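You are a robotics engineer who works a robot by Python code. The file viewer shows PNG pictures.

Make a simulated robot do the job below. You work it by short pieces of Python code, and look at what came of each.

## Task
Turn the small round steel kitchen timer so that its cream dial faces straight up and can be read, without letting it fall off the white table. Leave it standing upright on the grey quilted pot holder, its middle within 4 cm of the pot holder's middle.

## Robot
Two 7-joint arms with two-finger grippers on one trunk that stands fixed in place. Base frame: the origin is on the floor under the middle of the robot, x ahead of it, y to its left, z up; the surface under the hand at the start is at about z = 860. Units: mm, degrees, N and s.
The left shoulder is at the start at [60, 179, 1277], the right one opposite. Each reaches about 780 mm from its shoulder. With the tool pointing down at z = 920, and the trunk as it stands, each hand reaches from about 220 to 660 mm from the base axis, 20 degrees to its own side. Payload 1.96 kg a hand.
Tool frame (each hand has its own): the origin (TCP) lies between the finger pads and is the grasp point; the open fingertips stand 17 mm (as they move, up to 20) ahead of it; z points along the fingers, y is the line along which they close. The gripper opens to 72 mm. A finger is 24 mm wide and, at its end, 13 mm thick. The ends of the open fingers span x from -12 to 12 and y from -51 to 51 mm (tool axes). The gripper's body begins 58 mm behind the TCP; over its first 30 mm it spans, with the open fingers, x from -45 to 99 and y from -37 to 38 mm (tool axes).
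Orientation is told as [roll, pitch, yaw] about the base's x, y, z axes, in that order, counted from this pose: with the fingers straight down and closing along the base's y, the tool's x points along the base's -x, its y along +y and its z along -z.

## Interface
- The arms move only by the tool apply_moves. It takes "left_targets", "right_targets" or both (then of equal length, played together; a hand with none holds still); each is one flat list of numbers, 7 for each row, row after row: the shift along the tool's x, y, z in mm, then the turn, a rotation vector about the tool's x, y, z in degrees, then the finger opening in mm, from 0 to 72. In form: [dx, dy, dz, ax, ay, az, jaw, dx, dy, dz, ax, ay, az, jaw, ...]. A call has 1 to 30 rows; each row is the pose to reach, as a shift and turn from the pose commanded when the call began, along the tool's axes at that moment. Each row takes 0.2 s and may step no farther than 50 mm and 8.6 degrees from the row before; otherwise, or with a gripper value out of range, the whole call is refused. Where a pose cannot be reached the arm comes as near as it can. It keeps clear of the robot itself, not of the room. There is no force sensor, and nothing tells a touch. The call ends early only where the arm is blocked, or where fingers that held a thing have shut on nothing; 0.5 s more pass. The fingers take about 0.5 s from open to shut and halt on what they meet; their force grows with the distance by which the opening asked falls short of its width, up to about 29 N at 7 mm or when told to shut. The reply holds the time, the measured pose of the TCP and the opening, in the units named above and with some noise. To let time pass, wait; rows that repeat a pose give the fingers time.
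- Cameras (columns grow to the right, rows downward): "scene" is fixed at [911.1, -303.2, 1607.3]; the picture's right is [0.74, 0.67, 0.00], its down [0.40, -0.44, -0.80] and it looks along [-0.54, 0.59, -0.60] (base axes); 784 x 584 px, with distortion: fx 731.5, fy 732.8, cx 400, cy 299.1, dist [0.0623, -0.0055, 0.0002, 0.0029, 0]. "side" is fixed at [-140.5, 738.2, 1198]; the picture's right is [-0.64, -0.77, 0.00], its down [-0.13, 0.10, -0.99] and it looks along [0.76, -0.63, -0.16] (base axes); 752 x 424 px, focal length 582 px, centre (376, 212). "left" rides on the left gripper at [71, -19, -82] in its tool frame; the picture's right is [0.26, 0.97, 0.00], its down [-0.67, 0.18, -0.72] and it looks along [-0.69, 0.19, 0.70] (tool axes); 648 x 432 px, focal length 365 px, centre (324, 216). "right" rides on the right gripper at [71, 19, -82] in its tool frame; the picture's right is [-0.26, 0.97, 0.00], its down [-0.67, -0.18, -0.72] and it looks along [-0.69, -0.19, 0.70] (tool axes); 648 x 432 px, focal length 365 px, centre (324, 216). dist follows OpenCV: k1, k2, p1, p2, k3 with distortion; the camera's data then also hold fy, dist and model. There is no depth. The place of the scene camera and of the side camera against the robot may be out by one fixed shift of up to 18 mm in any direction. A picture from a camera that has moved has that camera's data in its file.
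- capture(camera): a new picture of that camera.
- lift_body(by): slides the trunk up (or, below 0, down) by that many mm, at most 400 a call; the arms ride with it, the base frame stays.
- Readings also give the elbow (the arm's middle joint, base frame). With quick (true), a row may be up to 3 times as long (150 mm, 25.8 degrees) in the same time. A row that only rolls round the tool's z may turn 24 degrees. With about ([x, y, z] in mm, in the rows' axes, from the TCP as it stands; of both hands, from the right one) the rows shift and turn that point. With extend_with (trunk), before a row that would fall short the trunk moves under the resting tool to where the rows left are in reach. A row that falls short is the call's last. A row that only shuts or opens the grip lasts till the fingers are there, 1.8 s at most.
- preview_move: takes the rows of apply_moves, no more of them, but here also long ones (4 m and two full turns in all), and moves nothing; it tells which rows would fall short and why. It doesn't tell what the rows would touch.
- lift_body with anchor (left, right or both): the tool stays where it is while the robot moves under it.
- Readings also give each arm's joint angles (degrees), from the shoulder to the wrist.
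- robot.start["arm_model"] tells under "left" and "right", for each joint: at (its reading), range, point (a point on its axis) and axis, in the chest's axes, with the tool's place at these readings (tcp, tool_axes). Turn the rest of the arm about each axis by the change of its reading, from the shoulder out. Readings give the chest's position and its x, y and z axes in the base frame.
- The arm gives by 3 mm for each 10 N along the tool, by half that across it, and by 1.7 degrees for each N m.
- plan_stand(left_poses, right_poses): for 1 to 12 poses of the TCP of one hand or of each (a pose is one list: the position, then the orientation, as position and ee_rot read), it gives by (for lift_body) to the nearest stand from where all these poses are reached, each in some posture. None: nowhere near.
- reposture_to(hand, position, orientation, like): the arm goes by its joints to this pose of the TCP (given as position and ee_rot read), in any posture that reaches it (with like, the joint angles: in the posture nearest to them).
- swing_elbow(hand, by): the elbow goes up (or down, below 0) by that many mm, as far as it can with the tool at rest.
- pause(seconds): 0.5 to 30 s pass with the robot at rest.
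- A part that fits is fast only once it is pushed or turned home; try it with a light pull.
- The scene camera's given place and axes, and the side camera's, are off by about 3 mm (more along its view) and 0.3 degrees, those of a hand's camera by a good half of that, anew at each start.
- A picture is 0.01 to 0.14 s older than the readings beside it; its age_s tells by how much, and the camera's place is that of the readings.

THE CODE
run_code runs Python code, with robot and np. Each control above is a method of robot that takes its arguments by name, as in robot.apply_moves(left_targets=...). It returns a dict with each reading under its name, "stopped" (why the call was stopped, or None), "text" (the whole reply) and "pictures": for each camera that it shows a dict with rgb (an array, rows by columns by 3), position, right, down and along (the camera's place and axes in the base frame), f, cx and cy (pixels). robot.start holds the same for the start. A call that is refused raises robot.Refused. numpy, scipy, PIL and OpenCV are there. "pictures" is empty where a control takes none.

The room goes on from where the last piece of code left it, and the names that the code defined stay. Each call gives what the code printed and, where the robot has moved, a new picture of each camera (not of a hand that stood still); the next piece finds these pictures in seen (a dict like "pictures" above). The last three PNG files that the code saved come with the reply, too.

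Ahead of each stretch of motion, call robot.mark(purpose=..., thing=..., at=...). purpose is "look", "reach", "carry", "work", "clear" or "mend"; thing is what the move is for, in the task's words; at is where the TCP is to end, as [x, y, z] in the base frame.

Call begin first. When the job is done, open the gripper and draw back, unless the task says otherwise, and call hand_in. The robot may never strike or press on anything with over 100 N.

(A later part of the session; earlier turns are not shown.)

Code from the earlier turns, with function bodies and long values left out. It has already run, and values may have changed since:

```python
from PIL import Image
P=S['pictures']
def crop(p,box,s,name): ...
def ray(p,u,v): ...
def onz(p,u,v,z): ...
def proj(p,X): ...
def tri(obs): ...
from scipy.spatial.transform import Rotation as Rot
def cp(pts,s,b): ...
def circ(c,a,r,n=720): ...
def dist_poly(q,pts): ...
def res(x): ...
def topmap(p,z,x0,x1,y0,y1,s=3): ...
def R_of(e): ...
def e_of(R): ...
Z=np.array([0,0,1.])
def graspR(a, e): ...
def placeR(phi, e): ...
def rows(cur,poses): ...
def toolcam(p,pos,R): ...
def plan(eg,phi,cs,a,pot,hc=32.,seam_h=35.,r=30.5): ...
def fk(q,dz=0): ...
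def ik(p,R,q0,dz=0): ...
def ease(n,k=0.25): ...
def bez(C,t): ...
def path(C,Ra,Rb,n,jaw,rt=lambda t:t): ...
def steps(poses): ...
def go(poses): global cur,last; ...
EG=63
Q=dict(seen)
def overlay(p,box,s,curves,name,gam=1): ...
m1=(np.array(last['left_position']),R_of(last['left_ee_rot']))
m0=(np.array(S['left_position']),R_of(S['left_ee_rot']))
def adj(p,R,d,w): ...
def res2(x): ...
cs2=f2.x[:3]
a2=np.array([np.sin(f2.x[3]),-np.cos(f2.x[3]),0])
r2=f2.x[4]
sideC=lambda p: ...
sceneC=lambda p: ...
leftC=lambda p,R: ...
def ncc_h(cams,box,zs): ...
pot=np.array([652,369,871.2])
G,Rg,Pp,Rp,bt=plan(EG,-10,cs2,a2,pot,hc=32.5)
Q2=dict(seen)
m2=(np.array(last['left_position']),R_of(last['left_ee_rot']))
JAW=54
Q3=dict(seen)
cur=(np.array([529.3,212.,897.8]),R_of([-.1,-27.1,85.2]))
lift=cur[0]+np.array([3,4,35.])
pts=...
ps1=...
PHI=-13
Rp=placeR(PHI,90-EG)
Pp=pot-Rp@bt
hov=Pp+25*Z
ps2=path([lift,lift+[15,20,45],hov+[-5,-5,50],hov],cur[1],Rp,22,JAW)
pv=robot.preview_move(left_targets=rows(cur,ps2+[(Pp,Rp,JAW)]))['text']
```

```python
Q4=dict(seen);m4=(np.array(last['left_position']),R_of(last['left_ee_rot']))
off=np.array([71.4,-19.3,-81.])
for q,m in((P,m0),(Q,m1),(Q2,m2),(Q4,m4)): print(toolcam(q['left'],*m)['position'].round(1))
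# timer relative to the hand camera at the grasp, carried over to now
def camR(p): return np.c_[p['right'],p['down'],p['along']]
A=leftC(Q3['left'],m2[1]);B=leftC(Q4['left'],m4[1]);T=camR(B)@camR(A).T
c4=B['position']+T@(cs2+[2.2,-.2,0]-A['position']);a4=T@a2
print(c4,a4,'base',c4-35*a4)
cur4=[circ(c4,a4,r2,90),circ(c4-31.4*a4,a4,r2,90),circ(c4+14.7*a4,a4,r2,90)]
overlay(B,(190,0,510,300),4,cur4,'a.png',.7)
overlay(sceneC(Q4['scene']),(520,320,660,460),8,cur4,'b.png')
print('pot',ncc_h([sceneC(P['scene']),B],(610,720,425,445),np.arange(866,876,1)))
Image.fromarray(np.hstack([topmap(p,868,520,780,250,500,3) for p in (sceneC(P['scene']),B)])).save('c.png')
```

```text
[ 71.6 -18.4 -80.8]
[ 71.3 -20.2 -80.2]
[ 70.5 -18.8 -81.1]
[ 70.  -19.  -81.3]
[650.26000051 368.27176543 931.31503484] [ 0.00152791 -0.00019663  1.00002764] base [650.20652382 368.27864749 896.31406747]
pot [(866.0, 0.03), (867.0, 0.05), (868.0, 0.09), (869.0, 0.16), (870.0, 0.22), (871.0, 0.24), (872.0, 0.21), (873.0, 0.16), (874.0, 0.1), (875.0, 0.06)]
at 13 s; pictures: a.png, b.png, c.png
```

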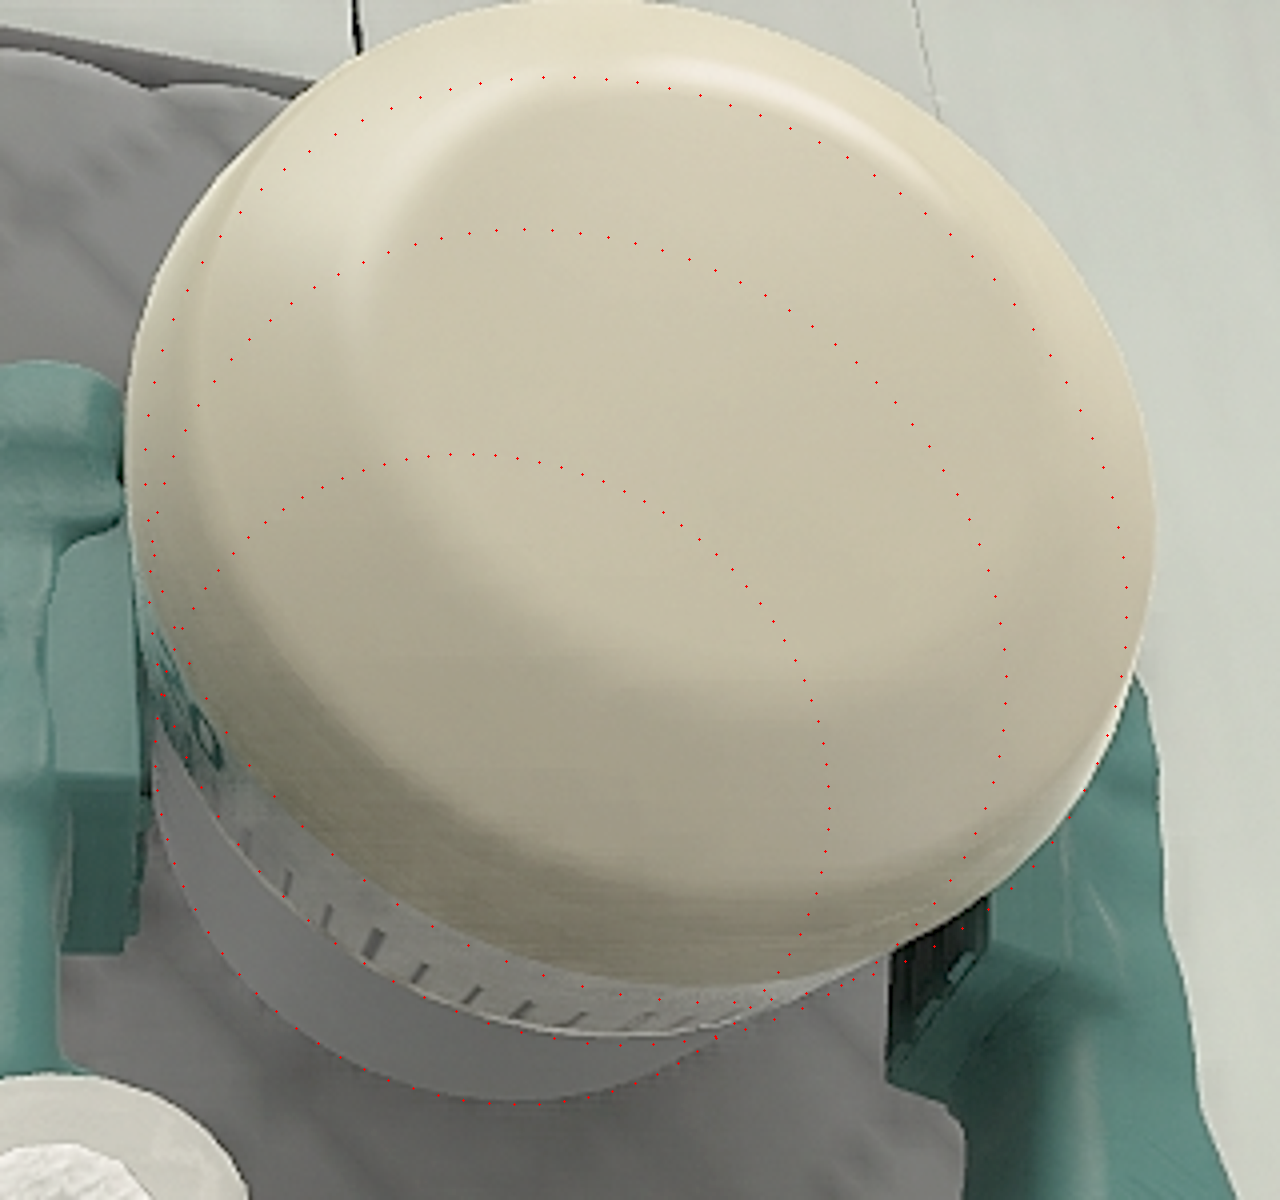

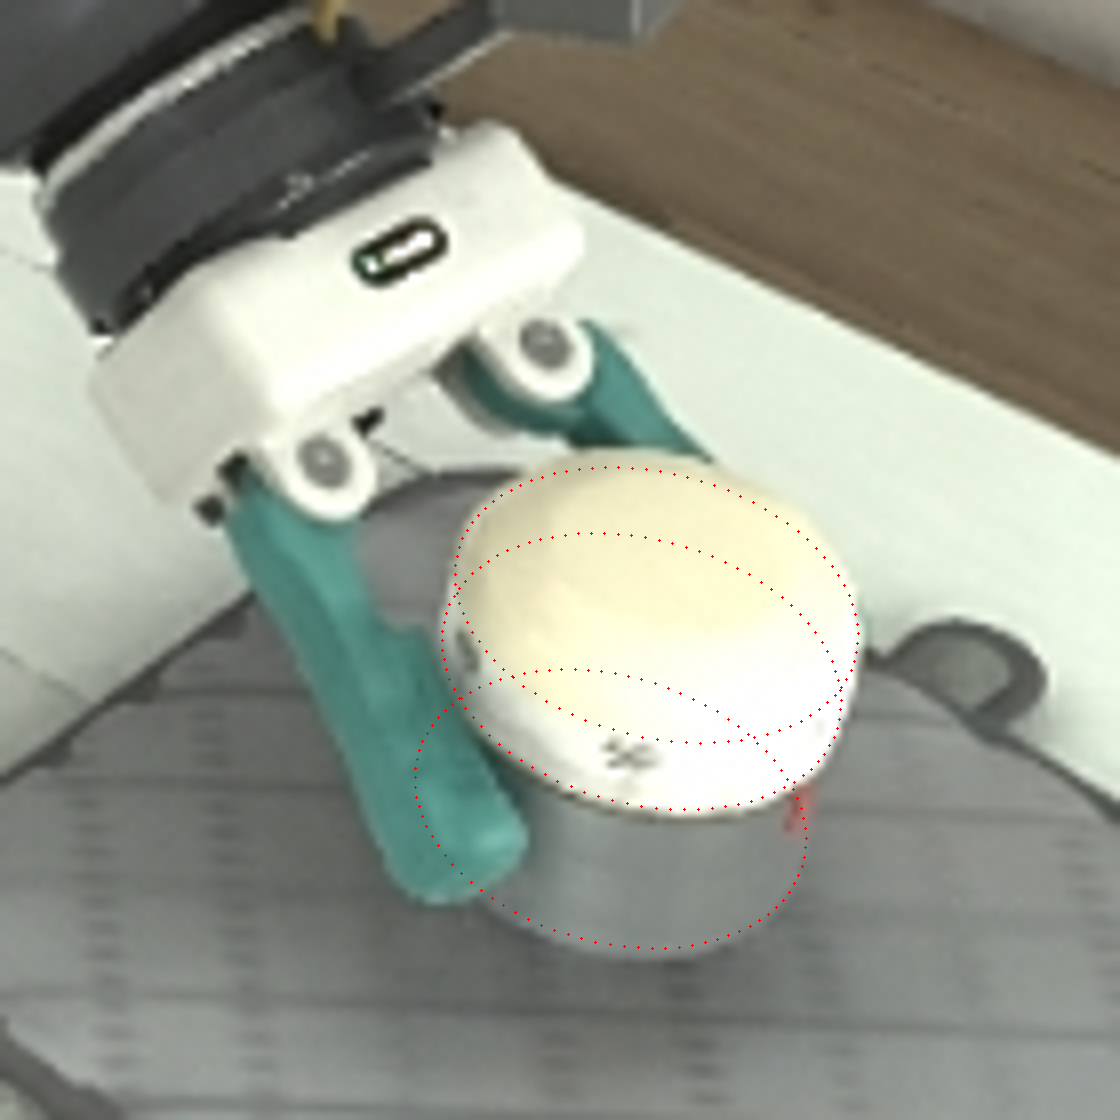

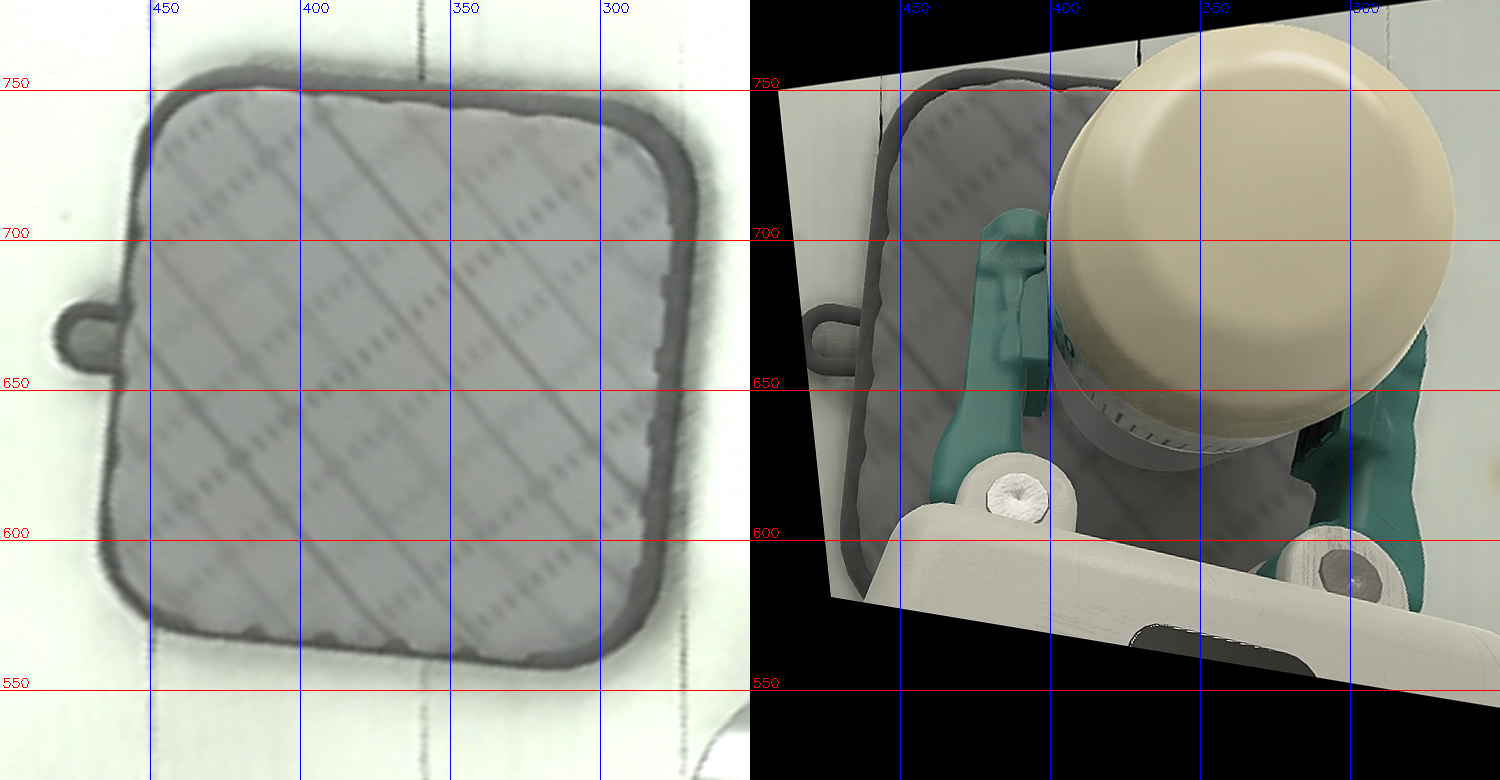

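```python
Rc=Rot.from_rotvec(np.cross([0.013,0.006,1],Z)).as_matrix()
end=cur[0]+np.array([5,0,-25.7])
ps=path([cur[0],end+[0,0,10],end],cur[1],Rc@cur[1],6,JAW)
pv=robot.preview_move(left_targets=rows(cur,ps))['text'];print(pv)
if 'every row' in pv:
    robot.mark(purpose='carry',thing='kitchen timer',at=[float(v) for v in end])
    go(ps)
```

```text
every row is in reach
time_s: 14.5
left_position: [647.9, 370.3, 896.6]
left_ee_rot: [-0.9, 63.9, 166.3]
left_finger_gap: 63.3
left_joint angles: [55.0, 113.3, 64.7, 46.5, 24.5, 15.5, 55.9]
left_elbow: [222.7, 360.7, 1156.1]
right_position: [338.4, -37.4, 1197.9]
right_ee_rot: [-0.1, 0.1, 0.1]
right_finger_gap: 72.0
right_joint angles: [-22.2, 1.0, 4.8, 125.9, -0.1, 53.2, 27.0]
right_elbow: [94.4, -161.7, 1548.1]
left joints allow a turn about the tool's z of: [270.0, -130.0]
trunk travel left (down, up): [-822.0, 168.0]
chest position: [2.4, 0.9, 1277.4]
chest axes: [[1.0, 0.0, -0.0018], [0.0, 1.0, -0.0011], [0.0018, 0.0011, 1.0]]
aim [647.9 371.1 895. ] [ -1.1  63.6 166. ] stopped None
at 14 s; pictures: scene, left, side
```

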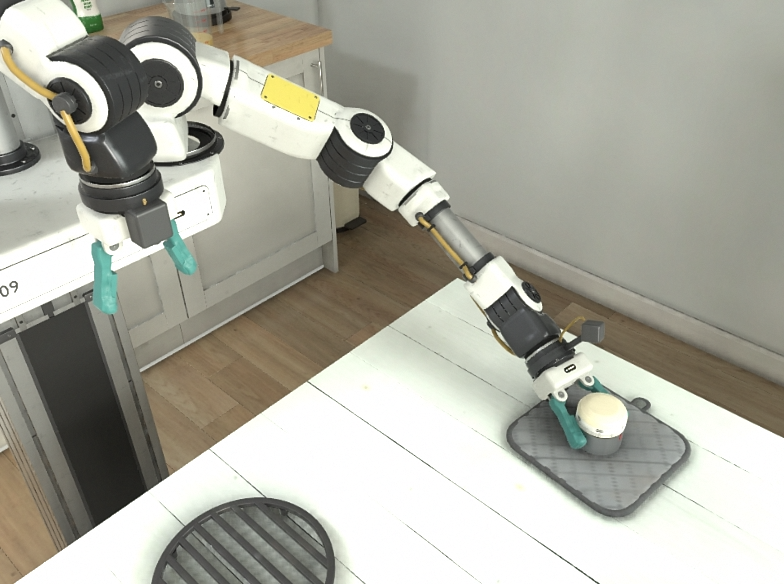

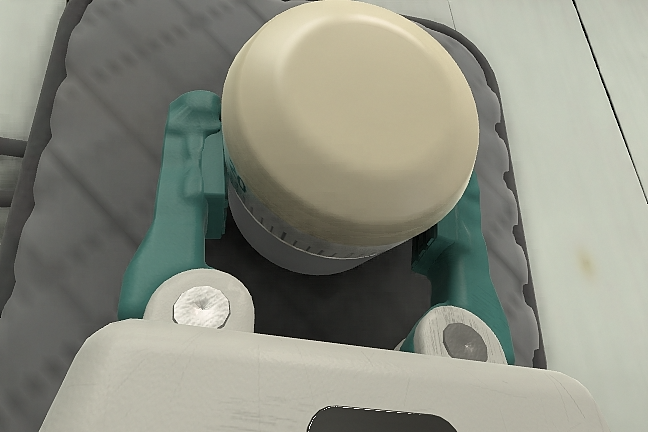

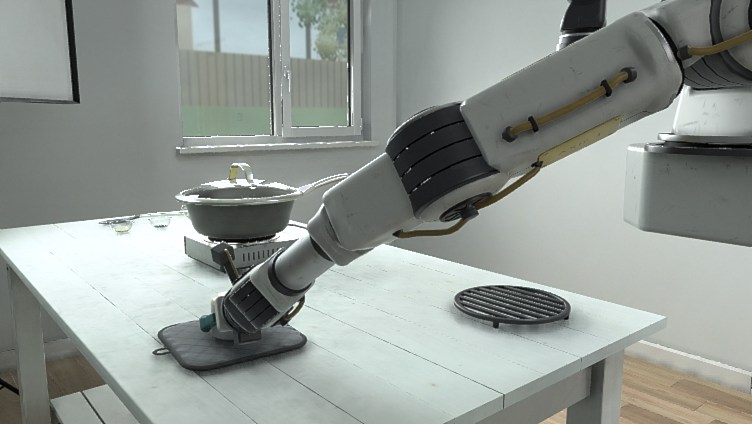

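```python
tz=cur[1][:,2]
out=cur[0]-115*tz+65*Z
ps=[(cur[0],cur[1],72)]+path([cur[0],cur[0]-70*tz+5*Z,out],cur[1],cur[1],9,72)
pv=robot.preview_move(left_targets=rows(cur,ps))['text'];print(pv,steps(ps))
if 'every row' in pv:
    robot.mark(purpose='clear',thing='kitchen timer',at=[float(v) for v in out])
    go(ps)
```

```text
every row is in reach (np.float64(24.785313445535774), np.float64(0.0))
time_s: 17.3
left_position: [545.6, 392.8, 1012.3]
left_ee_rot: [-0.8, 63.8, 166.4]
left_finger_gap: 71.8
left_joint angles: [87.2, 93.3, 61.9, 95.4, 26.6, 2.3, 55.5]
left_elbow: [104.7, 444.6, 1246.3]
right_position: [338.4, -37.3, 1197.8]
right_ee_rot: [-0.1, 0.1, 0.1]
right_finger_gap: 72.0
right_joint angles: [-22.1, 1.2, 4.7, 125.7, -0.1, 53.2, 26.9]
right_elbow: [96.8, -160.7, 1547.1]
left joints allow a turn about the tool's z of: [320.0, -160.0]
trunk travel left (down, up): [-822.0, 168.0]
chest position: [1.3, 1.2, 1277.3]
chest axes: [[1.0, 0.0, -0.0012], [0.0, 1.0, -0.0014], [0.0012, 0.0014, 1.0]]
aim [ 547.4  393.8 1011. ] [ -1.1  63.6 166. ] stopped None
at 17 s; pictures: scene, left, side
```

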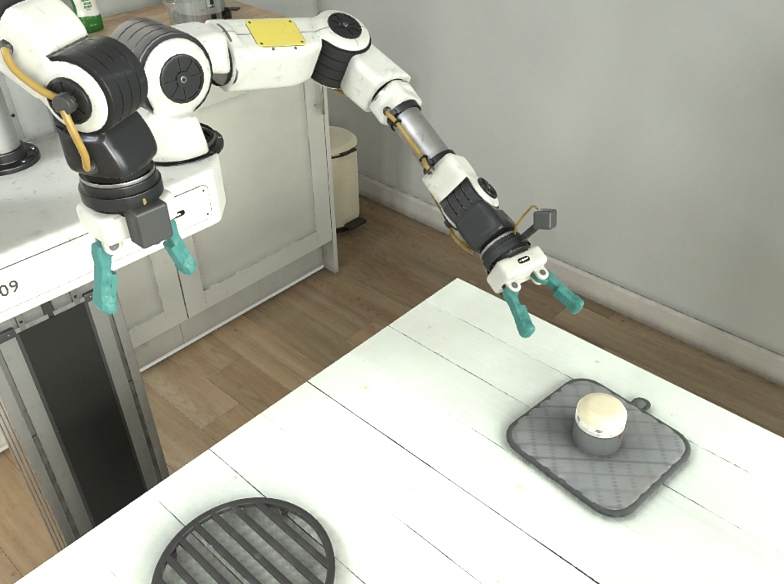

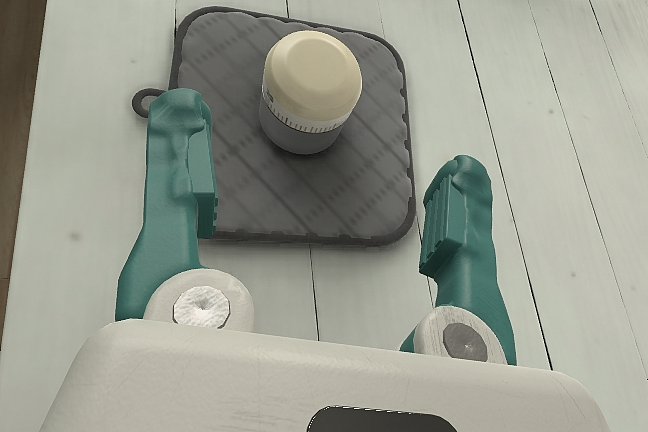

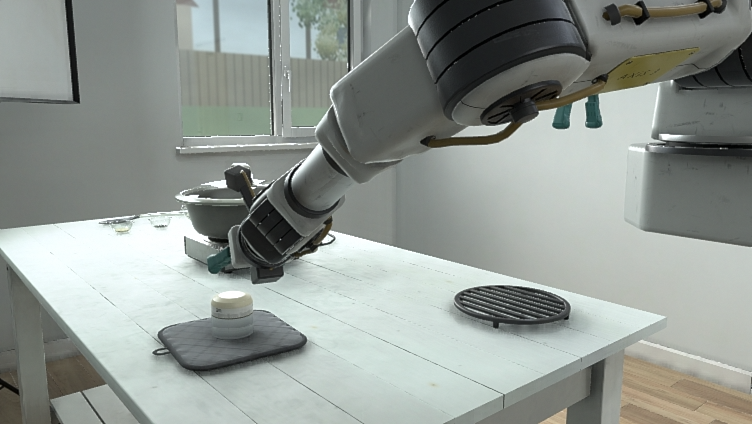

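```python
F=dict(seen);Rf=R_of(last['left_ee_rot'])
X,e=tri([(sceneC(F['scene']),600,424.5),(sideC(F['side']),232,316),(leftC(F['left'],Rf),309,96)]);print(X,e,'offset',np.linalg.norm(X[:2]-[657,368]))
c=np.array([X[0],X[1],871.2]);cv=[circ(c+3.6*Z,Z,r2,70),circ(c+35*Z,Z,r2,70),circ(c+49.7*Z,Z,r2,70)]
overlay(sideC(F['side']),(150,275,315,380),7,cv,'a.png')
overlay(sceneC(F['scene']),(495,365,705,525),5,cv,'b.png')
```

```text
[657.1 367.3 897.3] [np.float64(0.4), np.float64(0.7), np.float64(0.3)] offset 0.7071067811865395
at 17 s; pictures: a.png, b.png
```

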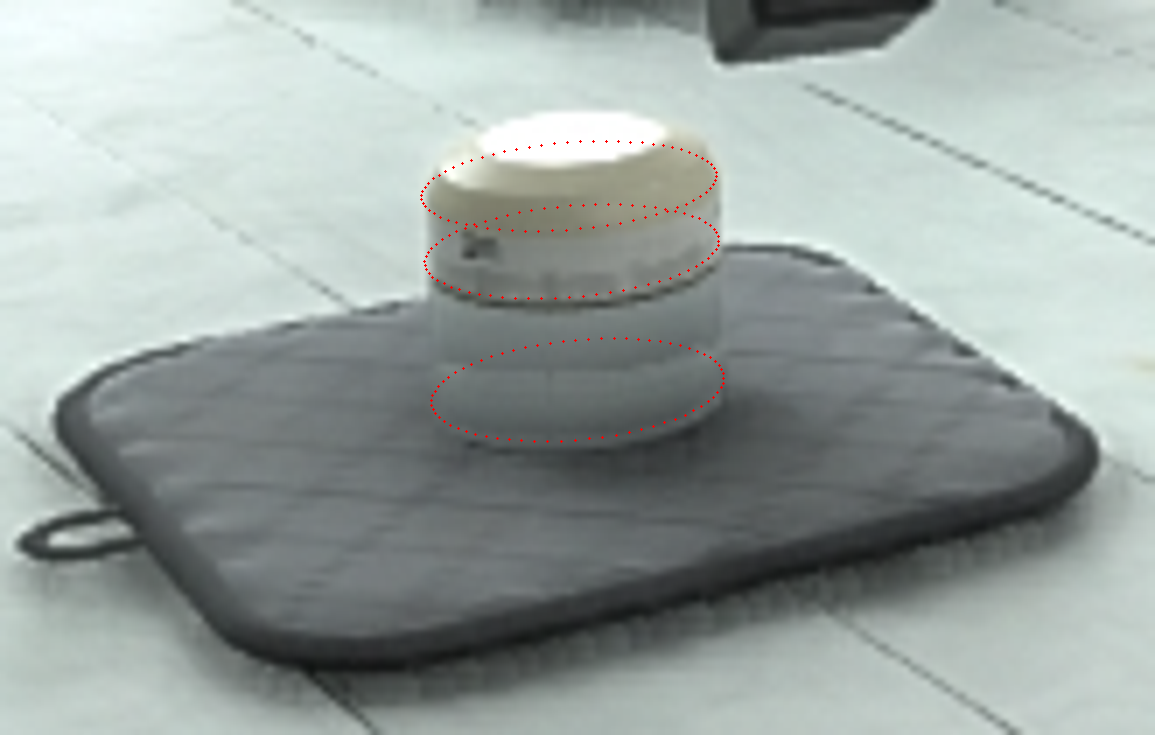

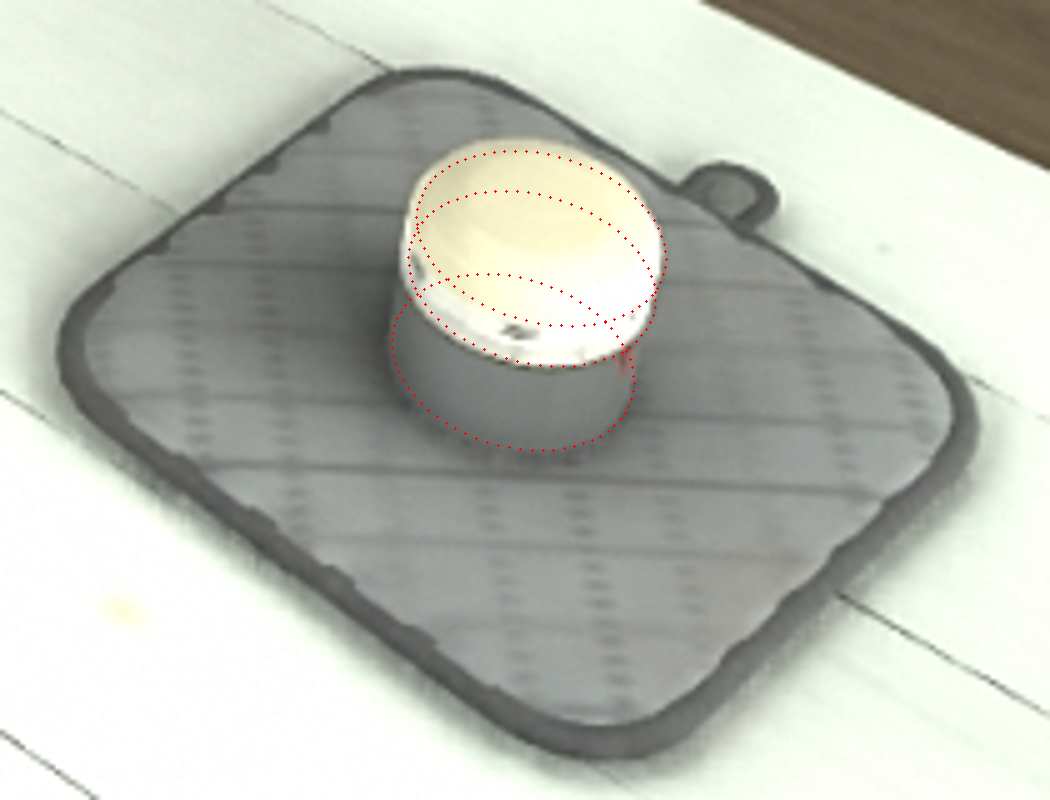

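Request:
hand_in()

```text
Handed in.
```

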